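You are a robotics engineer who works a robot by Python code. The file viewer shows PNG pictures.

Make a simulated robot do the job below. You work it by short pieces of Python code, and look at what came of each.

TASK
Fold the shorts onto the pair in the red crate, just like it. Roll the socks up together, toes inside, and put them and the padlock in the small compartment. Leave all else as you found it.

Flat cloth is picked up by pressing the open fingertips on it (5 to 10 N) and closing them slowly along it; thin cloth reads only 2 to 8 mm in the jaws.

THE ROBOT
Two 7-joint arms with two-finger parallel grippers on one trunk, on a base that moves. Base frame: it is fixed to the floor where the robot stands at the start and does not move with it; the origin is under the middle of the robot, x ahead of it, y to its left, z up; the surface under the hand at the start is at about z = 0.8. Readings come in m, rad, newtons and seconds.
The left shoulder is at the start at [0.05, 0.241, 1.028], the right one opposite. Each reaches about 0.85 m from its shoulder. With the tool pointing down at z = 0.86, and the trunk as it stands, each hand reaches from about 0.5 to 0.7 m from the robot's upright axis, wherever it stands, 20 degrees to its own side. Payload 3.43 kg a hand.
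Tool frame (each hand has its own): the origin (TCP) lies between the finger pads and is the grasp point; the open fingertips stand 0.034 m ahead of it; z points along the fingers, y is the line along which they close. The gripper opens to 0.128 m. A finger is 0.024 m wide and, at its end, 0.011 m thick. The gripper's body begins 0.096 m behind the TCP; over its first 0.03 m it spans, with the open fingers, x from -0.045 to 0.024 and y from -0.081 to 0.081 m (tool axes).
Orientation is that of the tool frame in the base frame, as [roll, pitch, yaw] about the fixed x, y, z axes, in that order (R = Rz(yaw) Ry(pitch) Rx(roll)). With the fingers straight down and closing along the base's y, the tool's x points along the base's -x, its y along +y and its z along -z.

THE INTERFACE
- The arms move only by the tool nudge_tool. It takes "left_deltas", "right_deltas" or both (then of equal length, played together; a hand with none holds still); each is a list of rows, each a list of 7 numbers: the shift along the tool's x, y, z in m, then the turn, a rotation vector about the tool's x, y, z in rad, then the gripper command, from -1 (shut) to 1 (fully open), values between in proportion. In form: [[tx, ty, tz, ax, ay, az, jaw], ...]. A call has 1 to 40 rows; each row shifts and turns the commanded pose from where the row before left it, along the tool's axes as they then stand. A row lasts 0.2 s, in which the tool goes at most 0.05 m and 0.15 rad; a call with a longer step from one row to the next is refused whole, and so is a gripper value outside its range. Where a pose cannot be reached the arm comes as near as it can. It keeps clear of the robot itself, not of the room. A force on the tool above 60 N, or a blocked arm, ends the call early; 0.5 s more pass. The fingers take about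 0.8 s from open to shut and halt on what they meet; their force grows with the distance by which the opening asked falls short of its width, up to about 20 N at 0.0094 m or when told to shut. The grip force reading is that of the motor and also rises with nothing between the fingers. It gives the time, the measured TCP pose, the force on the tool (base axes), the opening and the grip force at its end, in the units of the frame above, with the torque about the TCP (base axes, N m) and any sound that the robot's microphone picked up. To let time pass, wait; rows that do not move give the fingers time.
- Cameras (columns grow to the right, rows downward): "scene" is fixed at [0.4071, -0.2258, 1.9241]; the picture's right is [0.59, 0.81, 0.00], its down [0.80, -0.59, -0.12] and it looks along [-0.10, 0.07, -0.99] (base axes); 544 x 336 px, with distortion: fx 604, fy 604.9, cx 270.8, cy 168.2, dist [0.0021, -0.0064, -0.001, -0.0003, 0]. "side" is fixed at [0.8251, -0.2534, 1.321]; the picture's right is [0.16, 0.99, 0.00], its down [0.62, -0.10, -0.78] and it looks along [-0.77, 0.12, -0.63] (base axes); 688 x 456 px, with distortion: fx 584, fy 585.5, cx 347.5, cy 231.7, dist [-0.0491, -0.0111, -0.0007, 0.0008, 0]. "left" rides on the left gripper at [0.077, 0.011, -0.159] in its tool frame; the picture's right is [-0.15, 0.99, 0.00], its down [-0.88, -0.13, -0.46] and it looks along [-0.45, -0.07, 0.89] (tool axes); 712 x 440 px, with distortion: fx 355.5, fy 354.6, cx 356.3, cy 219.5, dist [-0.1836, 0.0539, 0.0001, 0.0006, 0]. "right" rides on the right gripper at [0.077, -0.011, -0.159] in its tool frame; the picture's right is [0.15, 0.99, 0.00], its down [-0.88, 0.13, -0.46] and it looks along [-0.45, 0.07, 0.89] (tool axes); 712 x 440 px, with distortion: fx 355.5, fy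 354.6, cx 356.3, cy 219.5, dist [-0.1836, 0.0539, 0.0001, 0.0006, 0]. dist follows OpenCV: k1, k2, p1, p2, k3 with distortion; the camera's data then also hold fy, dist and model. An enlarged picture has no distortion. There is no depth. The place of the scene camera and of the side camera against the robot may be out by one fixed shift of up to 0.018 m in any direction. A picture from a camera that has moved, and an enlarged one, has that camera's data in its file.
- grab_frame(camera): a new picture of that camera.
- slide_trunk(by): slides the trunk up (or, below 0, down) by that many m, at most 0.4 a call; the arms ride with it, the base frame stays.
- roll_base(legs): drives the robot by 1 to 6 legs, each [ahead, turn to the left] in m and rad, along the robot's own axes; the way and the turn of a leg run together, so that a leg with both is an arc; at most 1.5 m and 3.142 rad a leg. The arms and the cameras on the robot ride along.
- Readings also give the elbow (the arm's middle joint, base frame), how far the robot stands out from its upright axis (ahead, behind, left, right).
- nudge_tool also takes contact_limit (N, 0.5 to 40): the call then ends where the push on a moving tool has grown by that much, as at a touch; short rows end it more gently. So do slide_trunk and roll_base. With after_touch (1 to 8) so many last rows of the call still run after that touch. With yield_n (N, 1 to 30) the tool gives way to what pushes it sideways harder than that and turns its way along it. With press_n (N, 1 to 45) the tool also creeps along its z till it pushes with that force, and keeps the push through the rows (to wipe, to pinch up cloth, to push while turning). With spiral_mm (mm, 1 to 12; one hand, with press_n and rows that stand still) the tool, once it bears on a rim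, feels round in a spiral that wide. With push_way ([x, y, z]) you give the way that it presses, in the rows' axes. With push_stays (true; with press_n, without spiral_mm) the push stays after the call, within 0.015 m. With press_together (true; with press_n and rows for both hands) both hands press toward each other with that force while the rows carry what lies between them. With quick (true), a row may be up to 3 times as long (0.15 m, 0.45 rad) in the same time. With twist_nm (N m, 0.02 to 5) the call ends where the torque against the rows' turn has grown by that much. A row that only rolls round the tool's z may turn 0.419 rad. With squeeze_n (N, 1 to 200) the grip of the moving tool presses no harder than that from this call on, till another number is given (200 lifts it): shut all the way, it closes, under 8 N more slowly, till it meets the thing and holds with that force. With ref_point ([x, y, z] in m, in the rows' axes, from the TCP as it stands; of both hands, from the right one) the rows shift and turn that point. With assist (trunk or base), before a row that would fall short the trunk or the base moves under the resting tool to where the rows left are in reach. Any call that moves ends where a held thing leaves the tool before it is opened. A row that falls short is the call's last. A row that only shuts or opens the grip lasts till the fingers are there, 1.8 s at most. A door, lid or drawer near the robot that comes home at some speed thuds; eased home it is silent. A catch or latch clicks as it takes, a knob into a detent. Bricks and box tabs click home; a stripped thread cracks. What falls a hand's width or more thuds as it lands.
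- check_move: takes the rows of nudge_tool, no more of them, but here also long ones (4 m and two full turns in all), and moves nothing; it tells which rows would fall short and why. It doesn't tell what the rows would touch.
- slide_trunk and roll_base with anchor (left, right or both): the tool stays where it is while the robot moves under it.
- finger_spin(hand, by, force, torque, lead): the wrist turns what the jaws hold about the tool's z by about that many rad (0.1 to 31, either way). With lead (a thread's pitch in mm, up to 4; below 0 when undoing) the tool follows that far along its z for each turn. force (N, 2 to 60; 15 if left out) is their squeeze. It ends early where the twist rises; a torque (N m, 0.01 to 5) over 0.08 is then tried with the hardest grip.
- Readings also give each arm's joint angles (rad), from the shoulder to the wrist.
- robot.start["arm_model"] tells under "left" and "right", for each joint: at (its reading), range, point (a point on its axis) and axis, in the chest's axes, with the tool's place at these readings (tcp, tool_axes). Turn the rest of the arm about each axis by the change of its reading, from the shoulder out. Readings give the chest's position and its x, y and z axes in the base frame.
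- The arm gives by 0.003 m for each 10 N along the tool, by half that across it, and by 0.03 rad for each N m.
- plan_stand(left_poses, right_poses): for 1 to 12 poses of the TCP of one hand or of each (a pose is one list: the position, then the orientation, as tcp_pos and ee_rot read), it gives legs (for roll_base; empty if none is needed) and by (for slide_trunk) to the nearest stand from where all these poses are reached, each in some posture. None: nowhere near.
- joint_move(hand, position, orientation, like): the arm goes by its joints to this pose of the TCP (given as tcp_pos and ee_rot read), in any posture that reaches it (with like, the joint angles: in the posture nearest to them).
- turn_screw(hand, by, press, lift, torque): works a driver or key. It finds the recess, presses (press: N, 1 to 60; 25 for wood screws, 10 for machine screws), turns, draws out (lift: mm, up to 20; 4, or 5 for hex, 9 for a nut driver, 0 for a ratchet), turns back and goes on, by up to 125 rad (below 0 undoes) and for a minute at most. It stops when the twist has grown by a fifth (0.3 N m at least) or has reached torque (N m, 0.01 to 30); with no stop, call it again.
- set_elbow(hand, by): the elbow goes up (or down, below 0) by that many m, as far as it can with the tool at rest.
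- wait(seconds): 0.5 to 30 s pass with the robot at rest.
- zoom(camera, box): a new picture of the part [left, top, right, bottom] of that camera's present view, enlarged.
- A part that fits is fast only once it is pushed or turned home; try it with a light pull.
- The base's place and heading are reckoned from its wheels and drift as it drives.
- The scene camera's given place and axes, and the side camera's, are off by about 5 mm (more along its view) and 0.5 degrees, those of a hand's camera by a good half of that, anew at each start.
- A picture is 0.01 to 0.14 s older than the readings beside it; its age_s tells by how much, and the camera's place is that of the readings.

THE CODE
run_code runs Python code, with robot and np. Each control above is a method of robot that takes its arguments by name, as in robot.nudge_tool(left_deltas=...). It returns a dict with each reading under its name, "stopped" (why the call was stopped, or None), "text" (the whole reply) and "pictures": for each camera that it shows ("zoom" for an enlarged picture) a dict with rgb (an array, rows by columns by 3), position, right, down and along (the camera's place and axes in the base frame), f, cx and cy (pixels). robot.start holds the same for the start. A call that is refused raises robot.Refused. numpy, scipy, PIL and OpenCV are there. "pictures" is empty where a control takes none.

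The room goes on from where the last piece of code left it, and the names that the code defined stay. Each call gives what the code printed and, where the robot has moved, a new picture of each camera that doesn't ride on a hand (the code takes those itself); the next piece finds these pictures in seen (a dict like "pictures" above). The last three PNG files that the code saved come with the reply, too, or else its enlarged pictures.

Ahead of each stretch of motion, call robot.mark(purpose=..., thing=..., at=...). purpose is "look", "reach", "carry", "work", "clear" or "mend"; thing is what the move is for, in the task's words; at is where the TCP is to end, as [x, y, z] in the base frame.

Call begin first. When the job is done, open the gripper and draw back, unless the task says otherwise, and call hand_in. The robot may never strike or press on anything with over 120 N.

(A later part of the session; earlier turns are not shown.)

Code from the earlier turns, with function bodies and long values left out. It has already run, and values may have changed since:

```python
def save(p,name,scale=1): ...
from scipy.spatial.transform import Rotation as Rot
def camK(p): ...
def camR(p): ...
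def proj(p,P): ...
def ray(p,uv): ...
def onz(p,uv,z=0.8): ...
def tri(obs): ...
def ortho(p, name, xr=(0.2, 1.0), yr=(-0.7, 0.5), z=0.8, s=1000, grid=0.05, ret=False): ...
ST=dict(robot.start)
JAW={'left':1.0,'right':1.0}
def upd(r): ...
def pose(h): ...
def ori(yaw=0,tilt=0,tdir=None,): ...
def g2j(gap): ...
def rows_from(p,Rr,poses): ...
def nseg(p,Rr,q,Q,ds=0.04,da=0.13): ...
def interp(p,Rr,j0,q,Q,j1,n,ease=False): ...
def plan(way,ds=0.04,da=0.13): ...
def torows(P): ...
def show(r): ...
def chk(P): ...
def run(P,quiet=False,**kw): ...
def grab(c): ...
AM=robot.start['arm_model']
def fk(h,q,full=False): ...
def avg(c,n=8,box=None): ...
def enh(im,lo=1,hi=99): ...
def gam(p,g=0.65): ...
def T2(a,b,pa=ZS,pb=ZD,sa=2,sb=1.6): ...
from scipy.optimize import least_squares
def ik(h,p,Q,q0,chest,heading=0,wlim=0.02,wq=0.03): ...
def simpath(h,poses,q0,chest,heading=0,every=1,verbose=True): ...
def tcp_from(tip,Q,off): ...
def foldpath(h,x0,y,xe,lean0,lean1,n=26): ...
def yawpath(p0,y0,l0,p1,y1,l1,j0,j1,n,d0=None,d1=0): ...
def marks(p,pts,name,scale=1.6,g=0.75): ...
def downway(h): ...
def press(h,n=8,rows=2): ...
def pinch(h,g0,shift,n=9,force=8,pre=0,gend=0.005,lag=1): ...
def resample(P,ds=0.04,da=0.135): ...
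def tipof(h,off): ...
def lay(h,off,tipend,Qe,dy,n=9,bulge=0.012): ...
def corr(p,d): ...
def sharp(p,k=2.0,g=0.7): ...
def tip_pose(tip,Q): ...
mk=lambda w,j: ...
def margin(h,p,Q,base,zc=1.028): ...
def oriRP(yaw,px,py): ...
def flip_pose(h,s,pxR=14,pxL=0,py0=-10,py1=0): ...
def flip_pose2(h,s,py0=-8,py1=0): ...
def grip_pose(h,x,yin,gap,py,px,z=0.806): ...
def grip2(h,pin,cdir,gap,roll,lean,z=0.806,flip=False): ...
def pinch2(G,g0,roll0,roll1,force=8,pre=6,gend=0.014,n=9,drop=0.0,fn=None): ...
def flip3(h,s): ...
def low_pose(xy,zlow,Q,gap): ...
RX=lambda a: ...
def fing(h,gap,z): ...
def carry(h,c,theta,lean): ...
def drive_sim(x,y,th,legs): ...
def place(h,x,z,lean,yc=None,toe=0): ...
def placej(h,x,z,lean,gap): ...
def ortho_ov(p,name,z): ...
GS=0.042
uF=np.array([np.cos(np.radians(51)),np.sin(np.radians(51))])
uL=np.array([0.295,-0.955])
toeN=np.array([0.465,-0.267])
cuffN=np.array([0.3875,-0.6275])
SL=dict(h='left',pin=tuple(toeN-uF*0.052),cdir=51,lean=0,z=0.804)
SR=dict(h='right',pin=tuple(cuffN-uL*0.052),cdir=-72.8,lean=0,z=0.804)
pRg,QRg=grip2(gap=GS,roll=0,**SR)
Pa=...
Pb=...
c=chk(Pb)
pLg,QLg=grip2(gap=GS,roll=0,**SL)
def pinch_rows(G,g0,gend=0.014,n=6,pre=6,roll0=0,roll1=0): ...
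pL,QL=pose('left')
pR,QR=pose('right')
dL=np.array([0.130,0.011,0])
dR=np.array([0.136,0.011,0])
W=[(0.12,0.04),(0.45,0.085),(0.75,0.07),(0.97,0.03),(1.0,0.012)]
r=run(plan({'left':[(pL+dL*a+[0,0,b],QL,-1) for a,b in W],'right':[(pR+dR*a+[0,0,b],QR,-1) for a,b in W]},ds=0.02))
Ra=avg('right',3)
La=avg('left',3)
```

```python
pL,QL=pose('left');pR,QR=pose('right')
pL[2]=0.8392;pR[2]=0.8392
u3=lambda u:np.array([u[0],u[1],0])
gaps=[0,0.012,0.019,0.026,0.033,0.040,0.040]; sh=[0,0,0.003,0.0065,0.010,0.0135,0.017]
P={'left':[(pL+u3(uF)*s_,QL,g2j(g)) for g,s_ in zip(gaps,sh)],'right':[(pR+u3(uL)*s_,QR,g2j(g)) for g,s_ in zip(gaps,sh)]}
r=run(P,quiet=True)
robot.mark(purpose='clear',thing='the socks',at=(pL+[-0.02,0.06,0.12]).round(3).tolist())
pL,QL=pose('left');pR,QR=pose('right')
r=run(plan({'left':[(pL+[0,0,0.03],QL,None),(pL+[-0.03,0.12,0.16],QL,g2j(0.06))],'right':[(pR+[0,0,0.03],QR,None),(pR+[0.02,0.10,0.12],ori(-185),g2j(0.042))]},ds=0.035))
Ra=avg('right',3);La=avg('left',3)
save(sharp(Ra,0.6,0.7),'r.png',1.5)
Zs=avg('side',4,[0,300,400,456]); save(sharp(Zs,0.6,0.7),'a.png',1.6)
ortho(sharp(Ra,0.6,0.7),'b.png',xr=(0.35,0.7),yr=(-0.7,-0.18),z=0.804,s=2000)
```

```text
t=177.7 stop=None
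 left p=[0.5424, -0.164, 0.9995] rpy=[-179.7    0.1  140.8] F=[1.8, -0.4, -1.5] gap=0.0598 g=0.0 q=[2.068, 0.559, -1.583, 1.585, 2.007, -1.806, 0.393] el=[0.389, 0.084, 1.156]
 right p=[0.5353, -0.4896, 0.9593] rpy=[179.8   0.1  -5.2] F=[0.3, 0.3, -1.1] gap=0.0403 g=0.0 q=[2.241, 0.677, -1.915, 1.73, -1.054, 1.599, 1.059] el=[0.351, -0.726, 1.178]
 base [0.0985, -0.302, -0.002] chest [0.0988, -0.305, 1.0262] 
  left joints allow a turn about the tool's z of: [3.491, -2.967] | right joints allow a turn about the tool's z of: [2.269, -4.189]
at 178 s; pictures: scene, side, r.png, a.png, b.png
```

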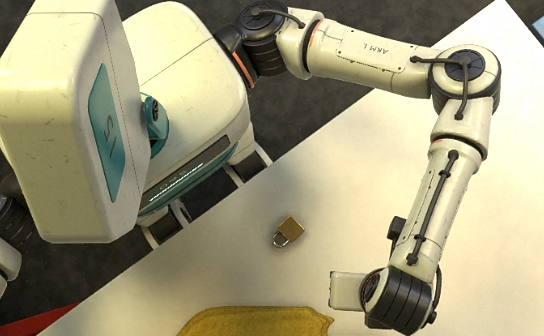

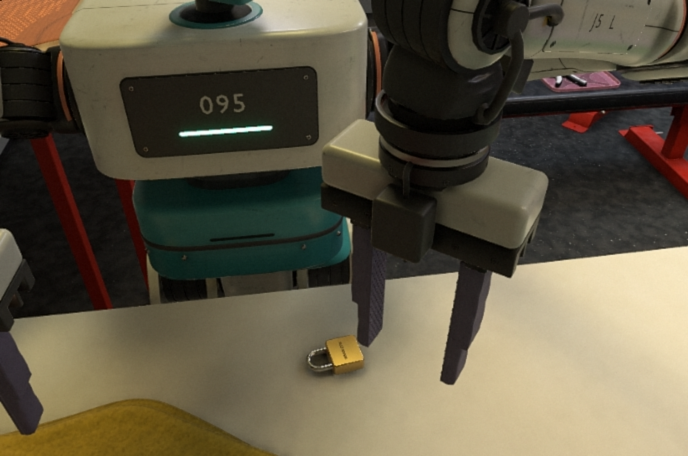

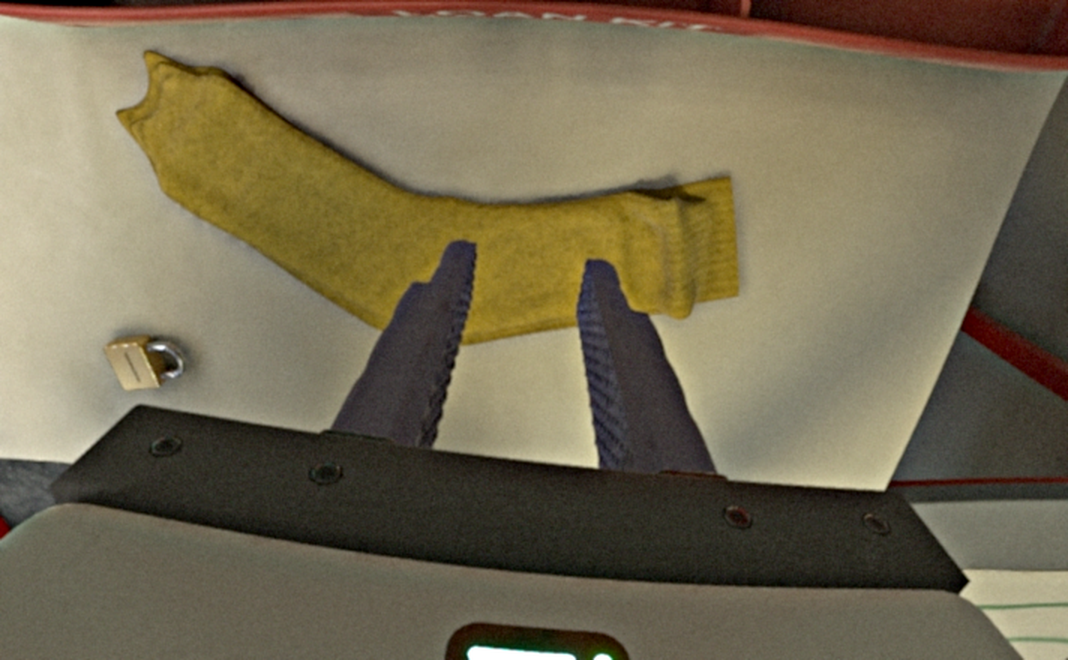

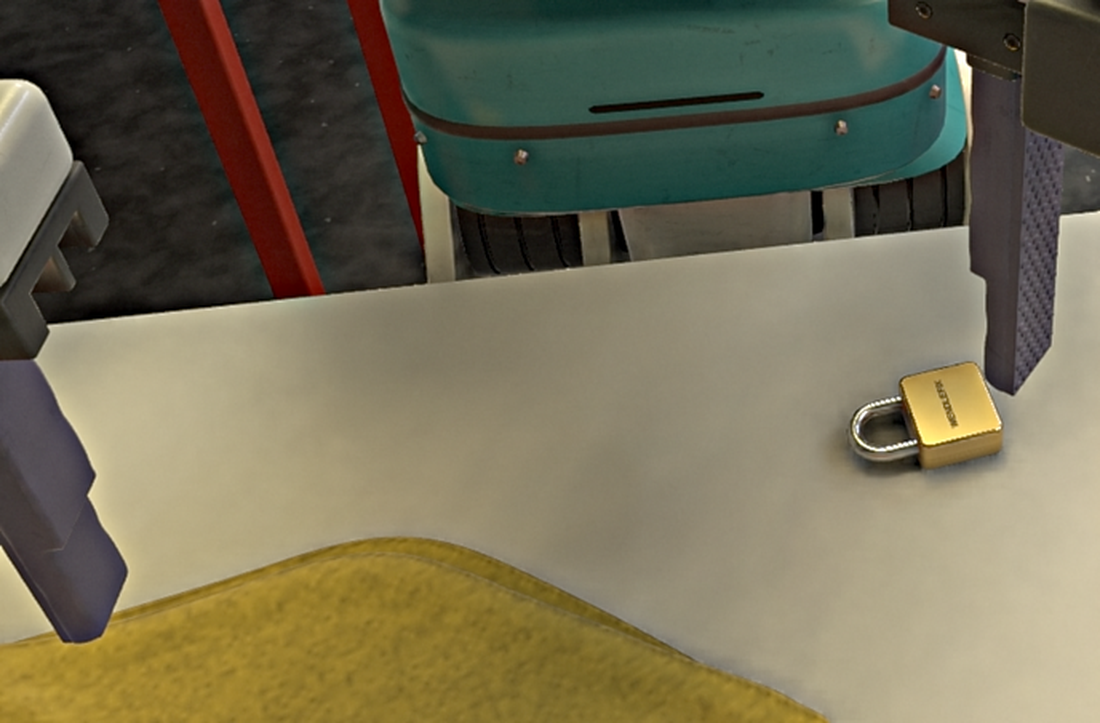

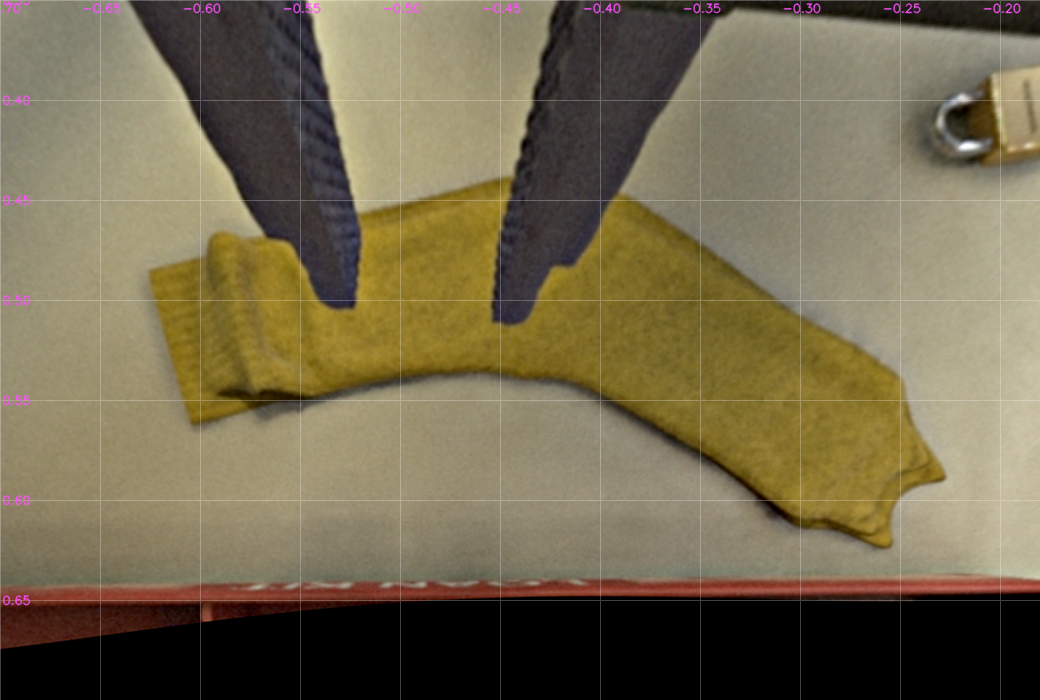

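```python
ps=grab('side'); pc=grab('scene')
save(ps,'side.png',2); save(pc,'scene.png',2)
```

```text
at 178 s; pictures: side.png, scene.png
```

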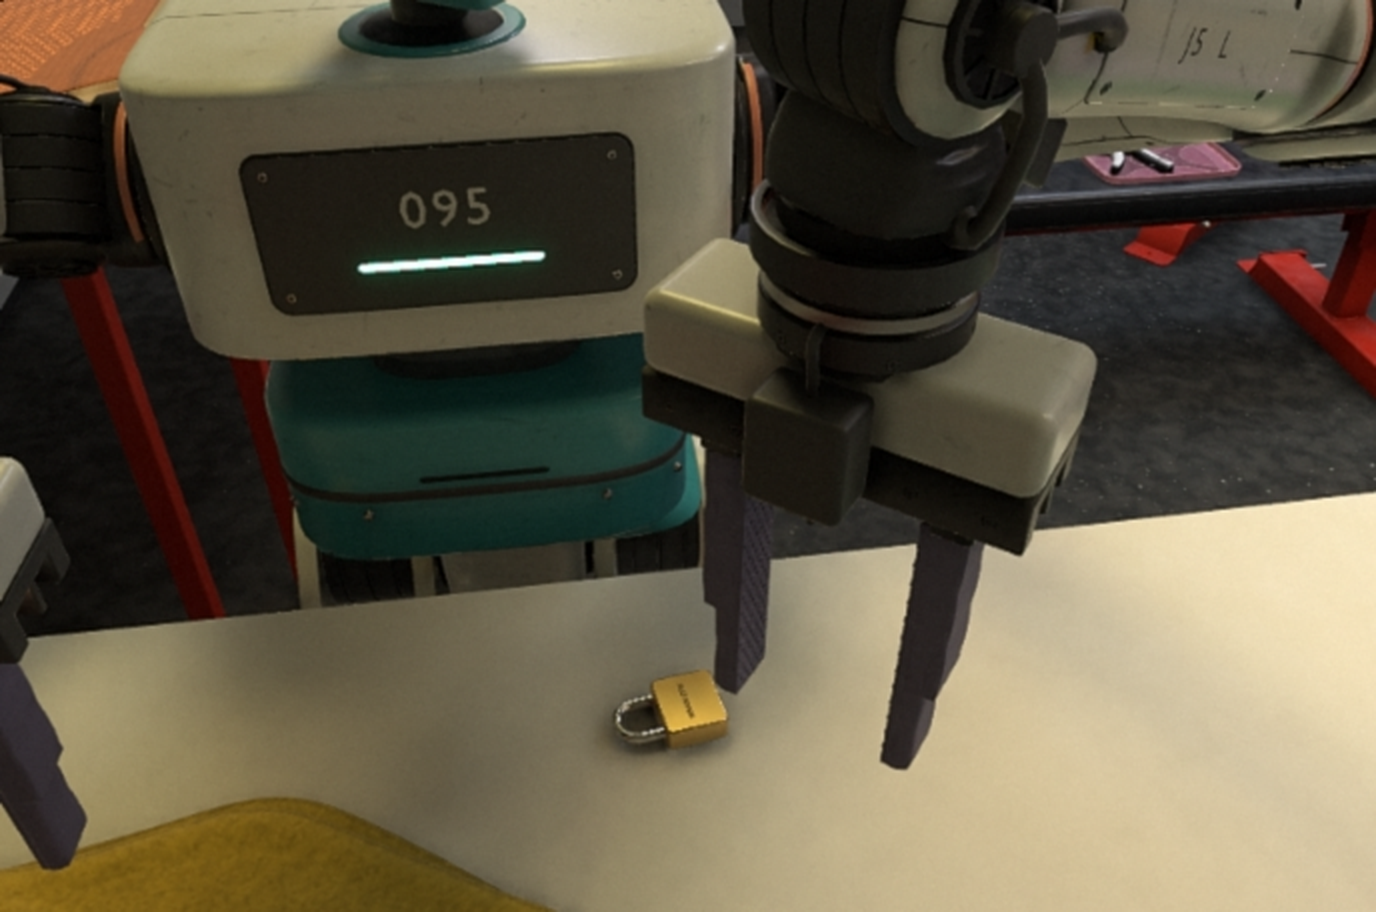

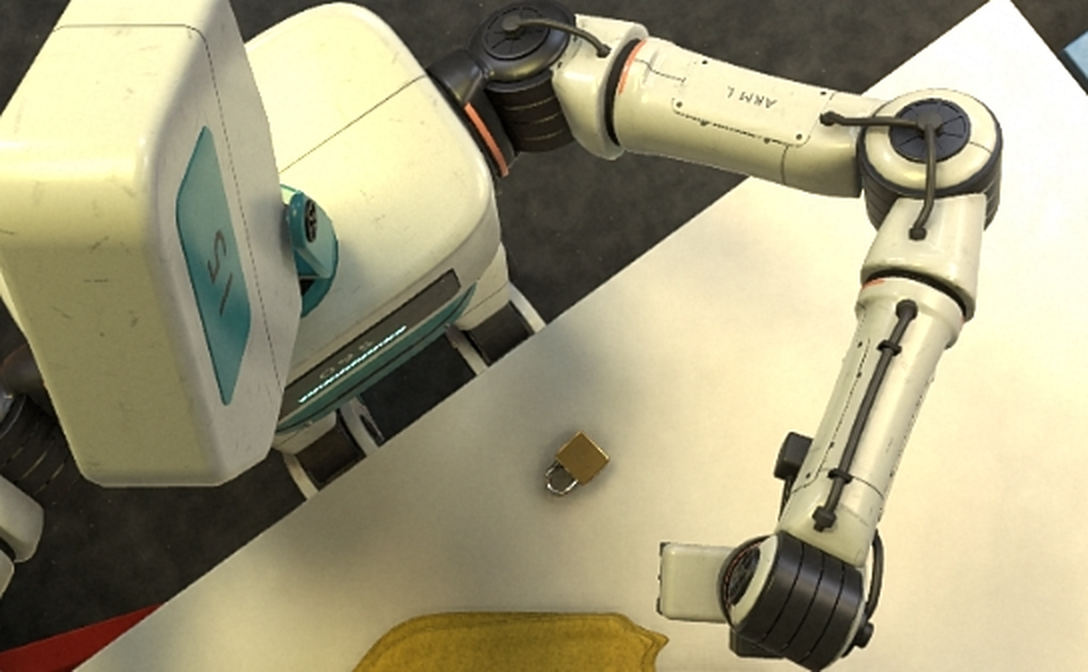

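```python
pl=avg('left',4); pr=avg('right',4)
save(gam(pl,0.75),'l.png',1.8); save(gam(pr,0.75),'r.png',1.8)
import time
for k,v in ST.items():
    if k not in('text','pictures'): print(k,v)
print(AM['left']['range'],AM['right']['range'])
```

```text
stopped None
clock 177.7
left_tcp_pos [0.5424, -0.164, 0.9995]
left_ee_rot [-3.136, 0.002, 2.457]
left_contact_force [1.8, -0.4, -1.5]
left_ft_torque [0.25, 0.39, 0.08]
left_finger_gap 0.0598
left_gripper_force 0.0
left_joint angles [2.068, 0.559, -1.583, 1.585, 2.007, -1.806, 0.393]
left_elbow [0.389, 0.084, 1.156]
right_tcp_pos [0.5353, -0.4896, 0.9593]
right_ee_rot [3.138, 0.002, -0.091]
right_contact_force [0.3, 0.3, -1.1]
right_ft_torque [0.01, -0.12, 0.02]
right_finger_gap 0.0403
right_gripper_force 0.0
right_joint angles [2.241, 0.677, -1.915, 1.73, -1.054, 1.599, 1.059]
right_elbow [0.351, -0.726, 1.178]
trunk travel left (down, up) [-0.197, 0.204]
robot x, y, heading [0.0985, -0.302, -0.002]
stands out [0.54, 0.28, 0.45, 0.49]
chest position [0.0988, -0.305, 1.0262]
chest axes [[1.0, -0.0002, -0.0002], [0.0002, 1.0, 0.0003], [0.0002, -0.0003, 1.0]]
arm_model {'left': {'at': [2.01254, 0.11886, -1.58581, 1.34896, 1.99282, -1.70135, 1.25472], 'range': [[-1.15192, 2.96706], [-0.40143, 2.56563], [-2.56563, 2.56563], [0.03491, 2.51327], [-2.86234, 2.86234], [-2.00713, 2.00713], [-3.00197, 3.00197]], 'point': [[0.05, 0.1768, 0.0], [0.05, 0.2412, 0.0], [0.1335, 0.2522, 0.0395], [0.3305, 0.2581, 0.1323], [0.3772, 0.1743, 0.1529], [0.4401, -0.018, 0.1794], [0.44, -0.0179, 0.1244]], 'axis': [[0.0, -1.0, 0.0], [-0.4275, 0.0, 0.904], [-0.8976, -0.1187, -0.4245], [0.4259, 0.0148, -0.9047], [-0.3084, 0.9424, -0.1297], [-0.9504, -0.311, 0.0003], [0.0004, -0.0004, 1.0]], 'slides': [False, False, False, False, False, False, False],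 'tcp': [0.44, -0.0179, -0.0566], 'tool_axes': [[-1.0, -0.0001, 0.0004], [-0.0001, 1.0, 0.0004], [-0.0004, 0.0004, -1.0]]}, 'right': {'at': [-0.19164, 2.05757, 0.48747, 1.97048, -1.03097, 1.61321, -2.56337], 'range': [[-1.15192, 2.96706], [-0.40143, 2.56563], [-2.56563, 2.56563], [0.03491, 2.51327], [-2.86234, 2.86234], [-2.00713, 2.00713], [-3.00197, 3.00197]], 'point': [[0.05, -0.1767, 0.0], [0.05, -0.2411, 0.0], [0.0583, -0.3233, 0.0427], [0.0965, -0.5108, 0.1471], [0.1859, -0.473, 0.1613], [0.3566, -0.3616, 0.1697], [0.3566, -0.3618, 0.1147]], 'axis': [[0.0, -1.0, 0.0], [-0.9817, 0.0, 0.1904], [0.0891, -0.8839, 0.4592], [-0.3111, 0.4132, 0.8558], [0.837, 0.5457, 0.0408], [-0.5461, 0.8377, -0.0024], [0.0, -0.0028, -1.0]], 'slides': [False, False, False, False, False, False, False], 'tcp': [0.3566, -0.3623, -0.0663], 'tool_axes': [[-1.0, 0.0006, 0.0], [0.0006, 1.0, -0.0028], [0.0, -0.0028, -1.0]]}}
left joints allow a turn about the tool's z of [3.491, -2.967]
right joints allow a turn about the tool's z of [2.269, -4.189]
left_mean force [1.3, 1.96, 6.51]
right_mean force [0.84, -1.13, 6.93]
right_still pressing with 8
[[-1.15192, 2.96706], [-0.40143, 2.56563], [-2.56563, 2.56563], [0.03491, 2.51327], [-2.86234, 2.86234], [-2.00713, 2.00713], [-3.00197, 3.00197]] [[-1.15192, 2.96706], [-0.40143, 2.56563], [-2.56563, 2.56563], [0.03491, 2.51327], [-2.86234, 2.86234], [-2.00713, 2.00713], [-3.00197, 3.00197]]
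at 178 s; pictures: l.png, r.png
```

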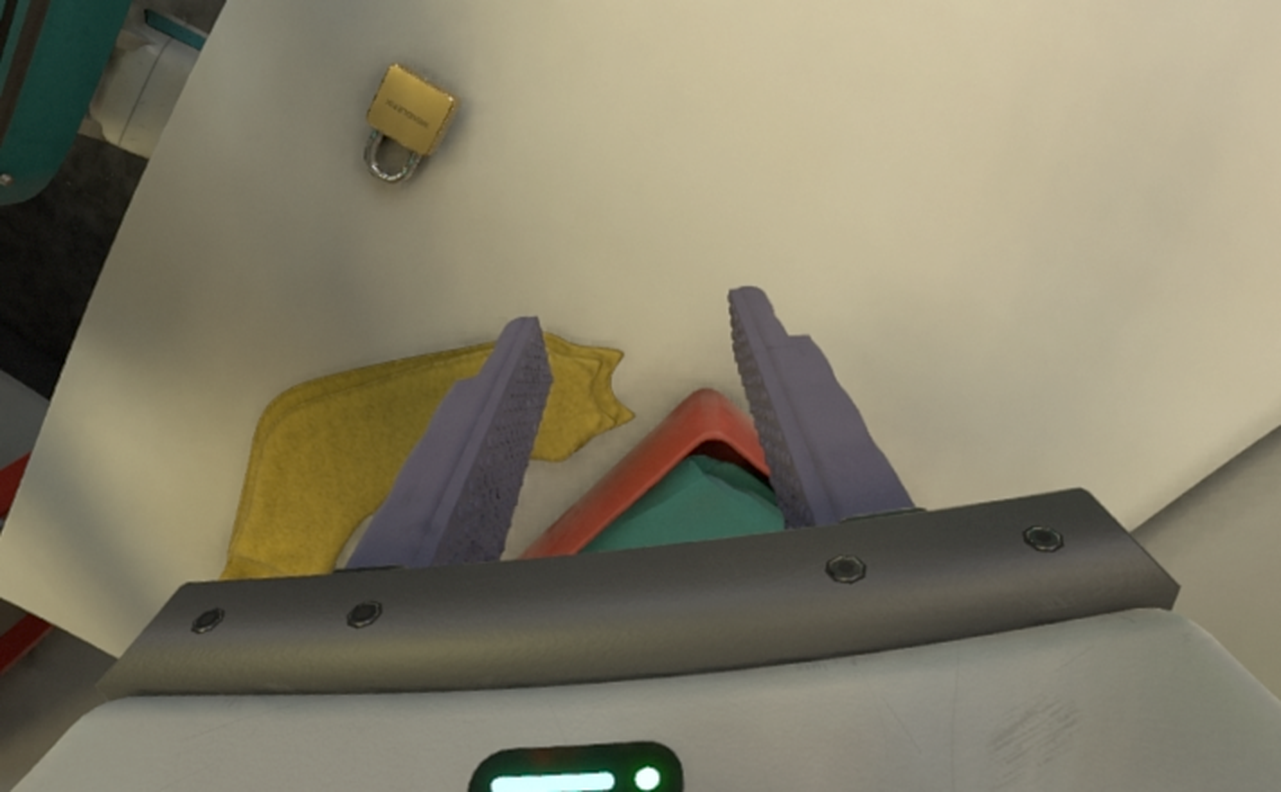

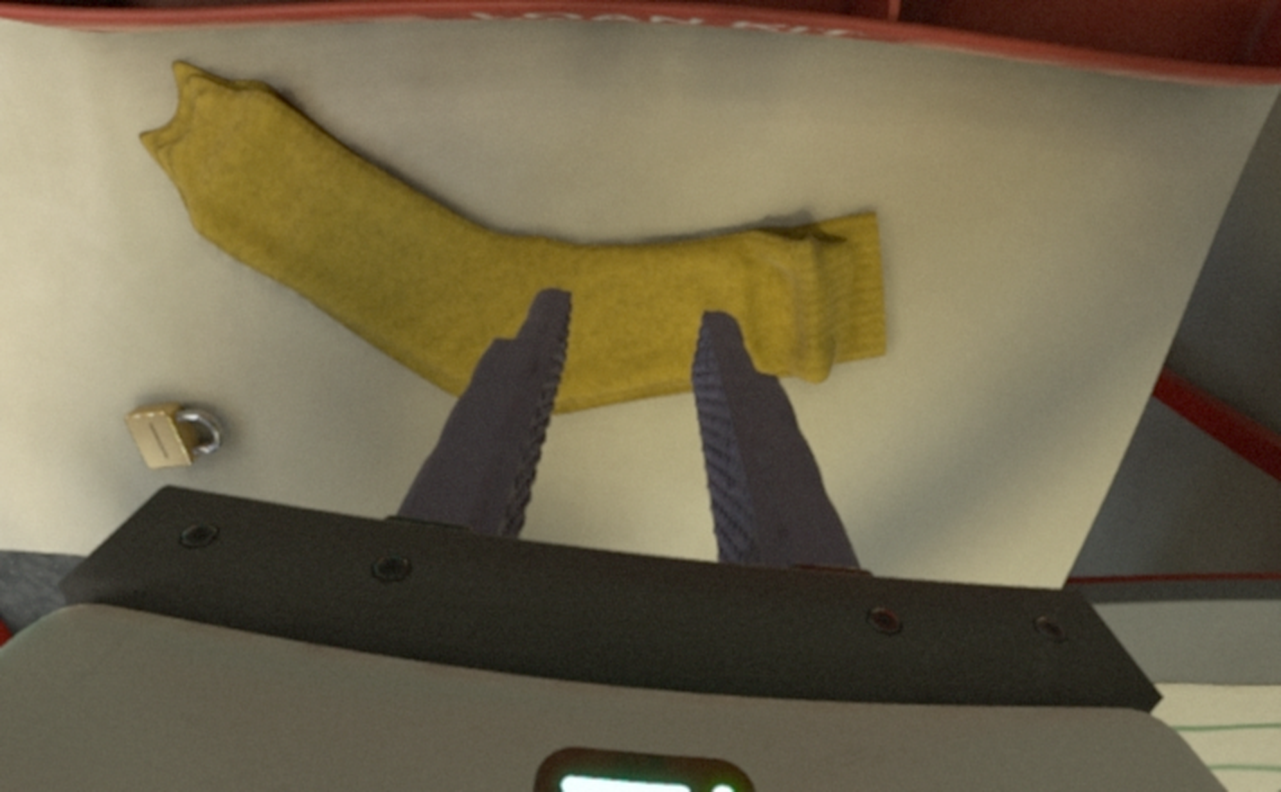

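```python
pl=avg('left',8); pr=avg('right',8)
ortho(gam(pl,0.75),'ol.png',(0.50,0.70),(-0.36,-0.16),0.803,4000,0.02)
ortho(gam(pr,0.75),'or.png',(0.50,0.70),(-0.36,-0.16),0.803,4000,0.02)
ortho(gam(pl,0.75),'ol2.png',(0.56,0.76),(-0.36,-0.16),0.86,4000,0.02)
```

```text
at 178 s; pictures: ol.png, or.png, ol2.png
```

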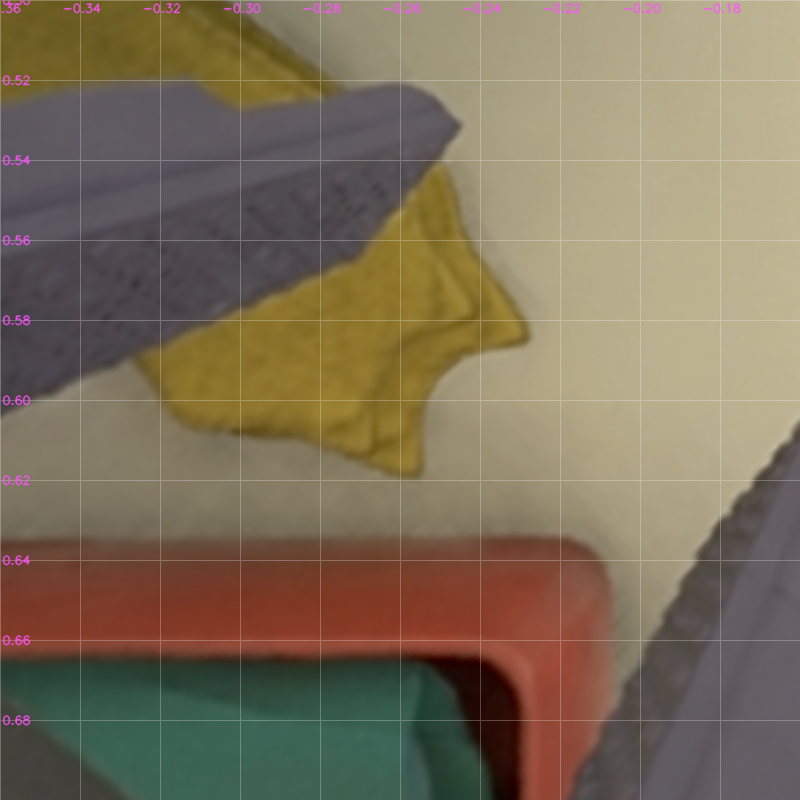

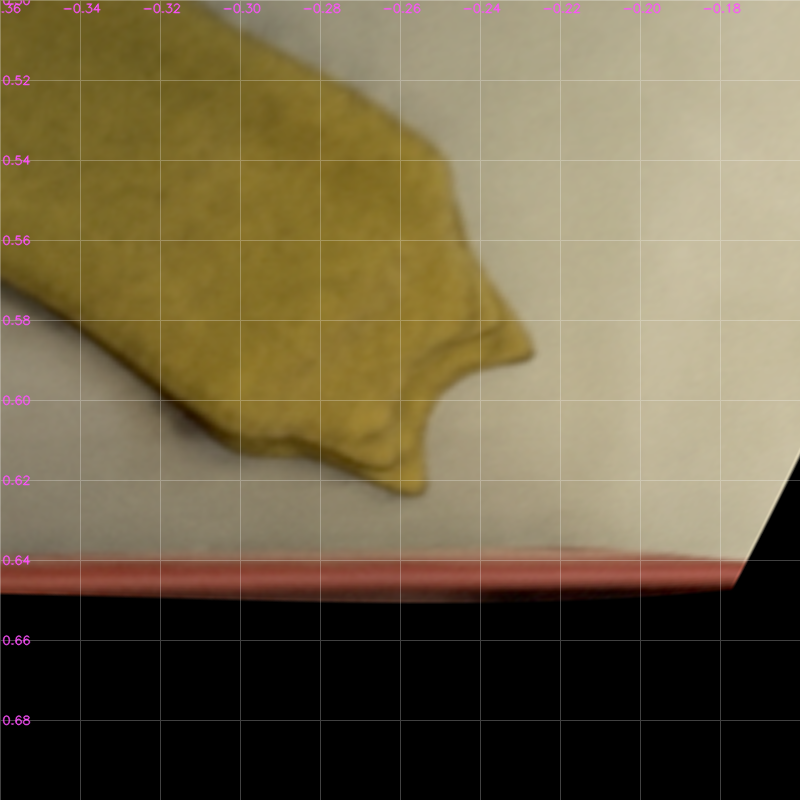

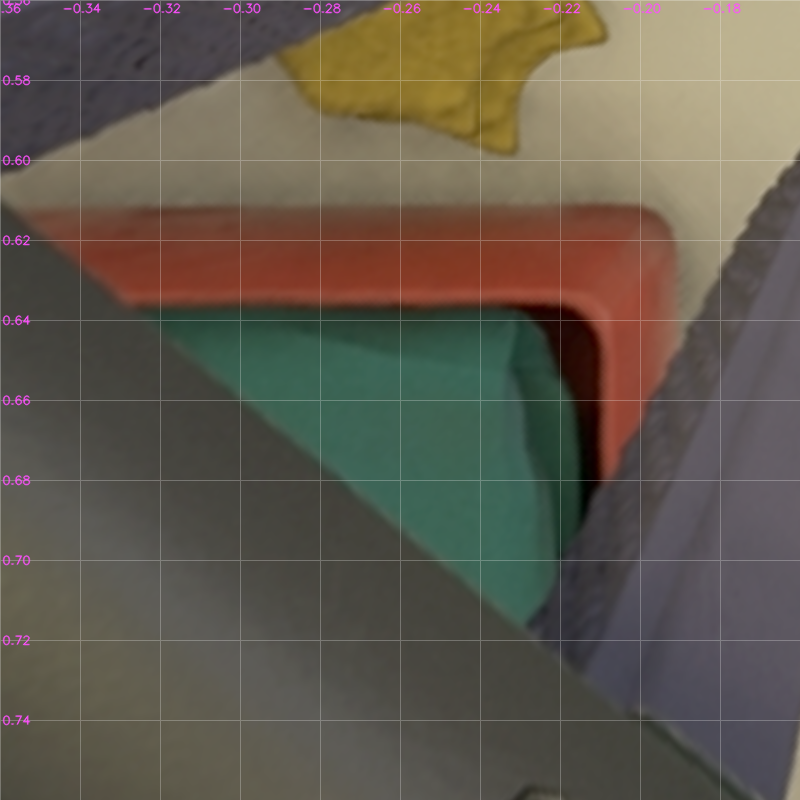

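```python
CH=np.array([0.0988,-0.305,1.2262])
def spinpost(T,pitch,q0=(1.5,0.9,-1.5,2.0),ch=CH,j6=0.0):
    def f(x):
        p,Q=fk('left',[*x,0,j6,0]); t=p+Q[:,2]*0.034+ch
        return np.r_[(t-T)*10,Q[2,2]-np.sin(np.radians(pitch))]
    s=least_squares(f,q0); q=[*s.x,0,j6,0]; p,Q,pts,_=fk('left',q,True)
    return s.x,s.cost,np.degrees(np.arctan2(Q[1,2],Q[0,2])),(pts[3]+ch).round(3)
for T in [(0.50,-0.31,1.19),(0.52,-0.30,1.19),(0.52,-0.28,1.19),(0.55,-0.28,1.19),(0.48,-0.33,1.19)]:
    for pit in (5,0,-10,-20):
        x,c,hd,el=spinpost(np.array(T),pit); print(T,pit,x.round(2),round(c,6),round(hd,1),el)
```

```text
(0.5, -0.31, 1.19) 5 [ 0.93  1.14 -1.12  2.4 ] 0.0 -68.2 [0.271 0.21  1.146]
(0.5, -0.31, 1.19) 0 [ 1.3   1.19 -1.43  2.4 ] 0.0 -69.2 [0.279 0.216 1.193]
(0.5, -0.31, 1.19) -10 [ 2.06  1.13 -2.06  2.4 ] 0.0 -69.5 [0.284 0.209 1.287]
(0.5, -0.31, 1.19) -20 [ 2.54  0.94 -2.4   2.4 ] 0.0 -66.9 [0.272 0.178 1.378]
(0.52, -0.3, 1.19) 5 [ 0.92  1.14 -1.1   2.37] 0.0 -65.8 [0.27  0.211 1.146]
(0.52, -0.3, 1.19) 0 [ 1.3   1.19 -1.42  2.37] 0.0 -66.9 [0.278 0.217 1.193]
(0.52, -0.3, 1.19) -10 [ 2.06  1.13 -2.07  2.37] 0.0 -67.1 [0.283 0.21  1.287]
(0.52, -0.3, 1.19) -20 [ 2.54  0.93 -2.42  2.37] 0.0 -64.5 [0.271 0.178 1.378]
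(0.52, -0.28, 1.19) 5 [ 0.8   1.2  -0.99  2.4 ] 0.0 -63.4 [0.248 0.219 1.146]
(0.52, -0.28, 1.19) 0 [ 1.23  1.26 -1.36  2.4 ] 0.0 -64.4 [0.256 0.226 1.193]
(0.52, -0.28, 1.19) -10 [ 2.15  1.2  -2.16  2.4 ] 0.0 -64.7 [0.261 0.219 1.287]
(0.52, -0.28, 1.19) -20 [ 2.64  0.98 -2.52  2.4 ] 0.0 -62.1 [0.252 0.187 1.378]
(0.55, -0.28, 1.19) 5 [ 0.9   1.15 -1.06  2.31] 0.0 -61.9 [0.266 0.213 1.146]
(0.55, -0.28, 1.19) 0 [ 1.28  1.21 -1.39  2.31] 0.0 -63.0 [0.273 0.219 1.193]
(0.55, -0.28, 1.19) -10 [ 2.08  1.15 -2.1   2.31] 0.0 -63.1 [0.278 0.212 1.287]
(0.55, -0.28, 1.19) -20 [ 2.55  0.94 -2.47  2.31] 0.0 -60.5 [0.269 0.179 1.378]
(0.48, -0.33, 1.19) 5 [ 0.99  1.1  -1.2   2.41] 0.0 -71.8 [0.284 0.204 1.146]
(0.48, -0.33, 1.19) 0 [ 1.33  1.14 -1.47  2.41] 0.0 -72.9 [0.293 0.209 1.193]
(0.48, -0.33, 1.19) -10 [ 2.01  1.08 -2.    2.41] 0.0 -73.1 [0.298 0.202 1.287]
(0.48, -0.33, 1.19) -20 [ 2.48  0.91 -2.33  2.41] 0.0 -70.6 [0.283 0.171 1.378]
at 178 s; pictures: none, as the robot has not moved
```

```python
x,c,hd,el=spinpost(np.array([0.52,-0.30,1.19]),0); qS=x.copy()
for j5,j7 in [(2.8,2.95),(2.8,2.0),(2.8,1.0),(0,0),(-2.8,-2.95)]:
    p,Q=fk('left',[*x,j5,0,j7]); print(j5,j7,'x',Q[:,0].round(2),'y',Q[:,1].round(2),'z',Q[:,2].round(2),(p+CH).round(3))
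ch0=np.array(ST['chest position'])
q0=np.array(ST['left_joint angles']); q1=np.array([*x[:3],1.85,2.8,0,2.95])
for s in np.linspace(0,1,7):
    p,Q,pts,_=fk('left',q0+(q1-q0)*s,True); print(round(s,2),(p+ch0).round(3),'cam',(p+Q@[0.077,0.011,-0.159]+ch0).round(3),'wr',(pts[5]+ch0).round(3))
```

```text
2.8 2.95 x [0.85 0.36 0.38] y [-0.35 -0.15  0.93] z [ 0.39 -0.92 -0.  ] [ 0.507 -0.269  1.19 ]
2.8 2.0 x [0.21 0.09 0.97] y [-0.9  -0.38  0.23] z [ 0.39 -0.92 -0.  ] [ 0.507 -0.269  1.19 ]
2.8 1.0 x [-0.64 -0.27  0.72] y [-0.66 -0.28 -0.7 ] z [ 0.39 -0.92 -0.  ] [ 0.507 -0.269  1.19 ]
0 0 x [ 0.91  0.39 -0.14] y [0.13 0.06 0.99] z [ 0.39 -0.92 -0.  ] [ 0.507 -0.269  1.19 ]
-2.8 -2.95 x [ 0.72  0.31 -0.63] y [0.58 0.25 0.78] z [ 0.39 -0.92 -0.  ] [ 0.507 -0.269  1.19 ]
0.0 [ 0.542 -0.164  1.   ] cam [ 0.49  -0.106  1.158] wr [ 0.543 -0.163  1.236]
0.17 [ 0.545 -0.211  0.972] cam [ 0.482 -0.127  1.115] wr [ 0.561 -0.124  1.191]
0.33 [ 0.557 -0.245  0.97 ] cam [ 0.491 -0.149  1.103] wr [ 0.571 -0.086  1.144]
0.5 [ 0.586 -0.255  0.981] cam [ 0.526 -0.147  1.109] wr [ 0.572 -0.049  1.096]
0.67 [ 0.63  -0.233  0.99 ] cam [ 0.578 -0.108  1.104] wr [ 0.564 -0.014  1.05 ]
0.83 [ 0.677 -0.177  0.982] cam [ 0.621 -0.034  1.07 ] wr [0.549 0.019 1.007]
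1.0 [ 0.714 -0.094  0.953] cam [0.631 0.054 1.004] wr [0.527 0.05  0.969]
at 178 s; pictures: none, as the robot has not moved
```

```python
def chestT():
    return np.array(ST['chest position']), Rot.from_matrix(np.array(ST['chest axes']).T)
def jpose(h,q):
    c,Rc=chestT(); p,Q=fk(h,q); return Rc.apply(p)+c, Rc*Rot.from_matrix(Q)
def jmove(h,q):
    p,Q=jpose(h,q)
    r=upd(robot.joint_move(hand=h,position=p.tolist(),orientation=Q.as_euler('xyz').tolist(),like=[float(v) for v in q])); show(r); return r
qW=np.array([*qS[:3],1.85,2.75,0.0,1.82]); pW,QW=jpose('left',qW); print(pW,QW.as_matrix().round(2))
robot.mark(purpose='reach',thing='socks',at=pW.round(3).tolist())
r=jmove('left',qW)
```

```text
[ 0.7138 -0.0939  0.9526] [[ 0.05 -0.61  0.79]
 [-0.06 -0.79 -0.61]
 [ 1.   -0.02 -0.07]]
t=180.5 stop=None
 left p=[0.7137, -0.0935, 0.952] rpy=[-168.1  -85.7  -49.4] F=[-0.9, -2.9, 0.0] gap=0.0598 g=0.0 q=[1.307, 1.19, -1.431, 1.85, 2.796, 0.003, 1.778] el=[0.278, 0.217, 0.994]
 right p=[0.5352, -0.4898, 0.9592] rpy=[179.9   0.1  -5.1] F=[0.4, 0.4, -1.4] gap=0.0403 g=0.2 q=[2.239, 0.681, -1.915, 1.731, -1.056, 1.599, 1.058] el=[0.351, -0.726, 1.178]
 base [0.0985, -0.302, -0.002] chest [0.0987, -0.3048, 1.0261]
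at 180 s; pictures: scene, side
```

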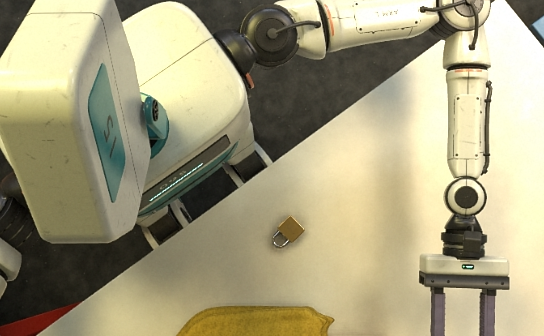

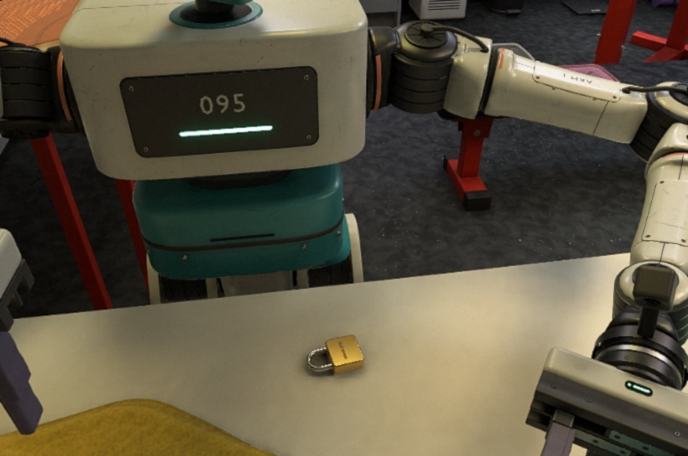

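```python
GT=dict(h='right',pin=(0.5578,-0.2995),cdir=51,lean=0,z=0.812,flip=True); g0=0.05
pT,QT=grip2(gap=g0,roll=0,**GT); print(pT,QT.as_matrix().round(2))
P=plan({'right':[(pT+[-0.006,-0.02,0.05],QT,g2j(g0)),(pT+[0,0,0.02],QT,g2j(g0)),(pT,QT,g2j(g0))]})
c=chk(P)
if 'every row' in c['text']:
    robot.mark(purpose='reach',thing='socks',at=pT.round(3).tolist())
    r=run(P)
    pr=avg('right',4); marks(pr,[[*GT['pin'],0.803],[0.589,-0.261,0.803]],'r.png',1.8)
    pl=avg('left',4); save(gam(pl,0.75),'l.png',1.6)
```

```text
[ 0.5735 -0.2801  0.846 ] [[ 0.78 -0.63  0.  ]
 [-0.63 -0.78  0.  ]
 [-0.    0.   -1.  ]]
check: every row is in reach
t=183.1 stop=None
 left p=[0.7136, -0.094, 0.9524] rpy=[-165.8  -85.6  -51.8] F=[-2.0, -2.1, -2.7] gap=0.0598 g=0.0 q=[1.319, 1.19, -1.442, 1.852, 2.798, 0.003, 1.778] el=[0.279, 0.217, 0.994]
 right p=[0.5738, -0.2803, 0.8466] rpy=[-179.9    0.   -38.7] F=[0.5, 0.0, -0.4] gap=0.0486 g=0.1 q=[2.011, 0.033, -2.004, 1.333, -1.03, 1.309, 1.806] el=[0.433, -0.538, 1.15]
 base [0.0985, -0.302, -0.002] chest [0.0986, -0.3048, 1.0252] 
  right joints allow a turn about the tool's z of: [1.396, -4.887]
at 183 s; pictures: scene, side, r.png, l.png
```

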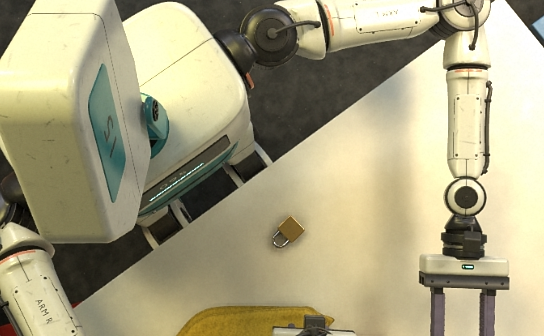

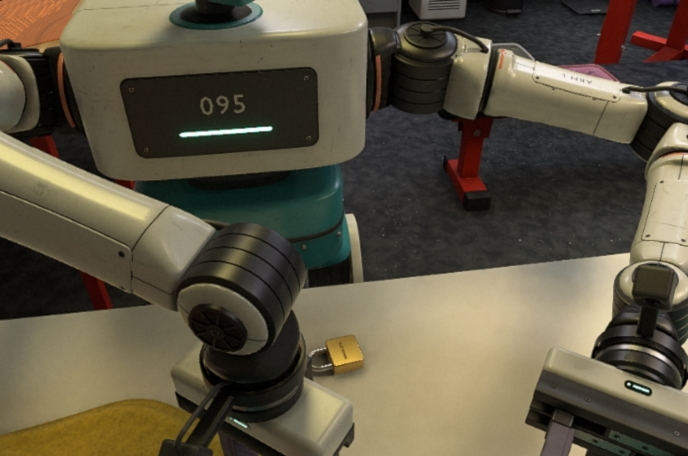

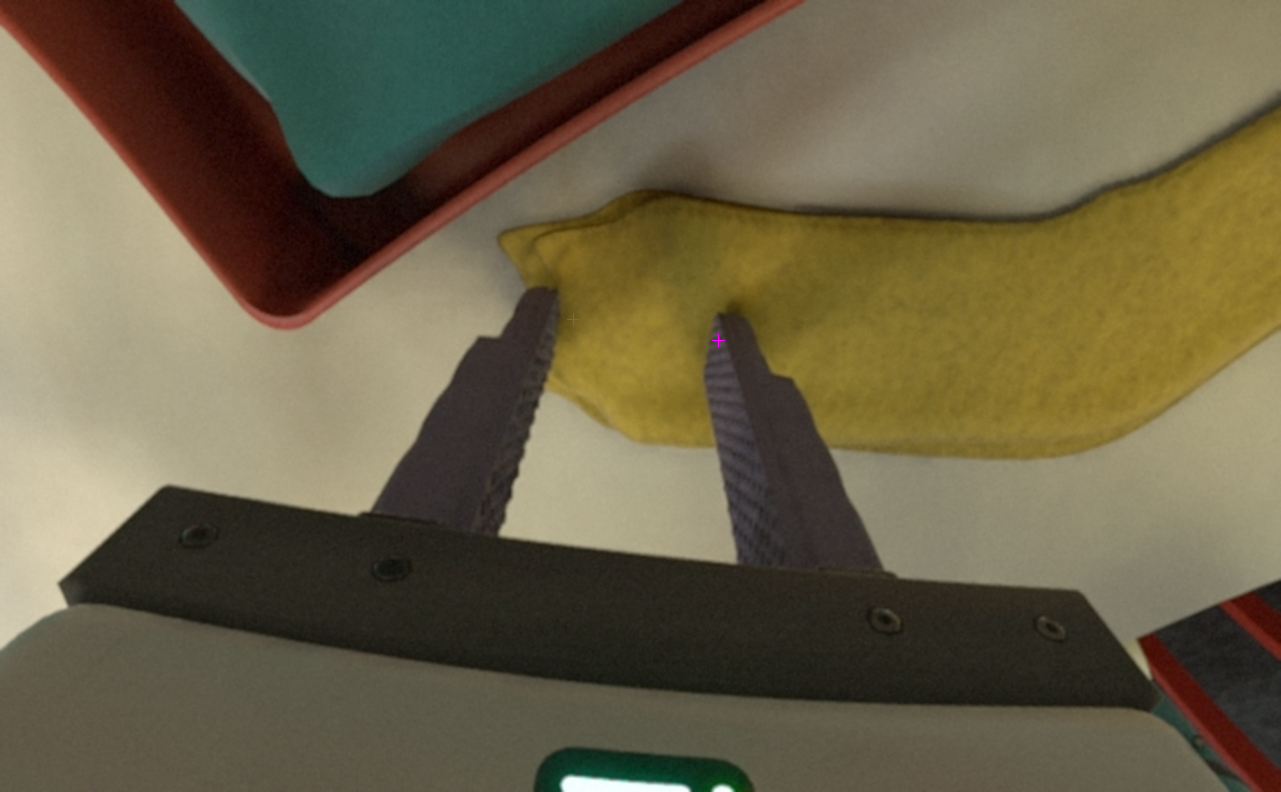

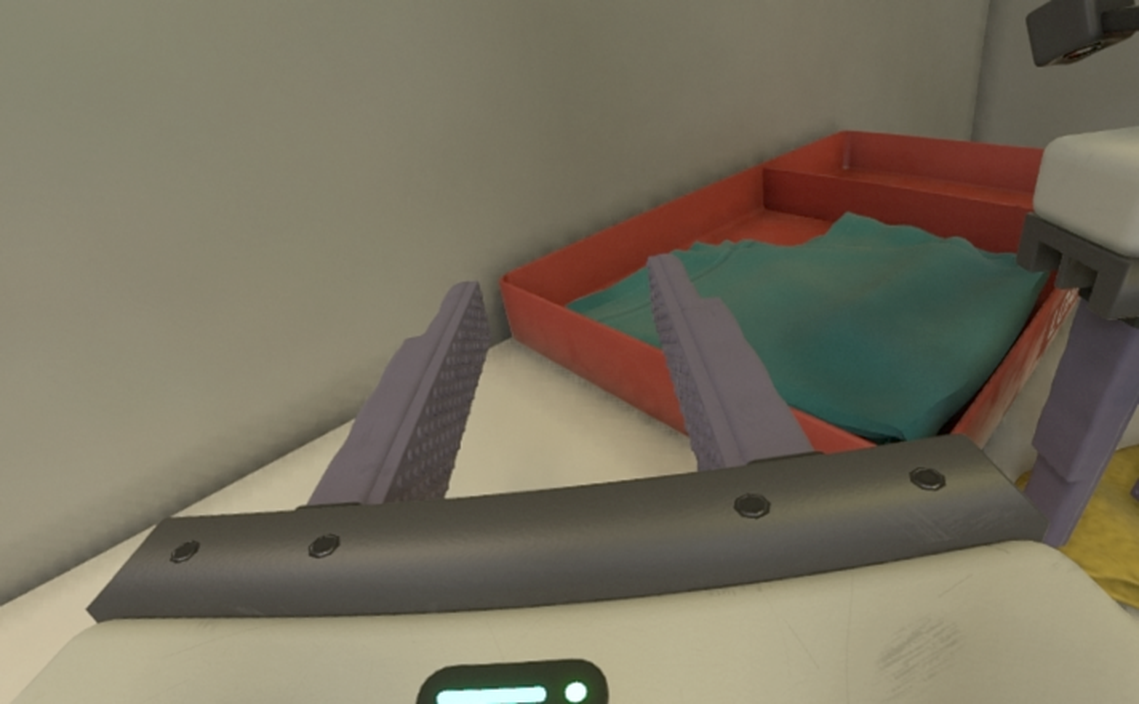

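```python
robot.mark(purpose='reach',thing='socks',at=[0.56,-0.297,0.838])
r=pinch2(GT,g0,0,0,force=7,pre=6,gend=0.016,n=7,drop=0.004)
pr=avg('right',4); save(gam(pr,0.75),'r.png',1.8)
```

```text
t=187.3 stop=None
 left p=[0.7133, -0.094, 0.9526] rpy=[-165.6  -85.7  -52. ] F=[-0.8, -3.4, -2.9] gap=0.0598 g=0.1 q=[1.319, 1.19, -1.442, 1.852, 2.798, 0.003, 1.778] el=[0.279, 0.217, 0.994]
 right p=[0.564, -0.2917, 0.8383] rpy=[-179.7    0.   -38.9] F=[2.2, 2.0, 6.9] gap=0.0077 g=3.4 q=[2.018, 0.079, -2.016, 1.422, -1.049, 1.271, 1.841] el=[0.432, -0.552, 1.152]
 base [0.0985, -0.302, -0.002] chest [0.0983, -0.3047, 1.0252] 
  right joints allow a turn about the tool's z of: [1.571, -4.887]
at 187 s; pictures: scene, side, r.png
```

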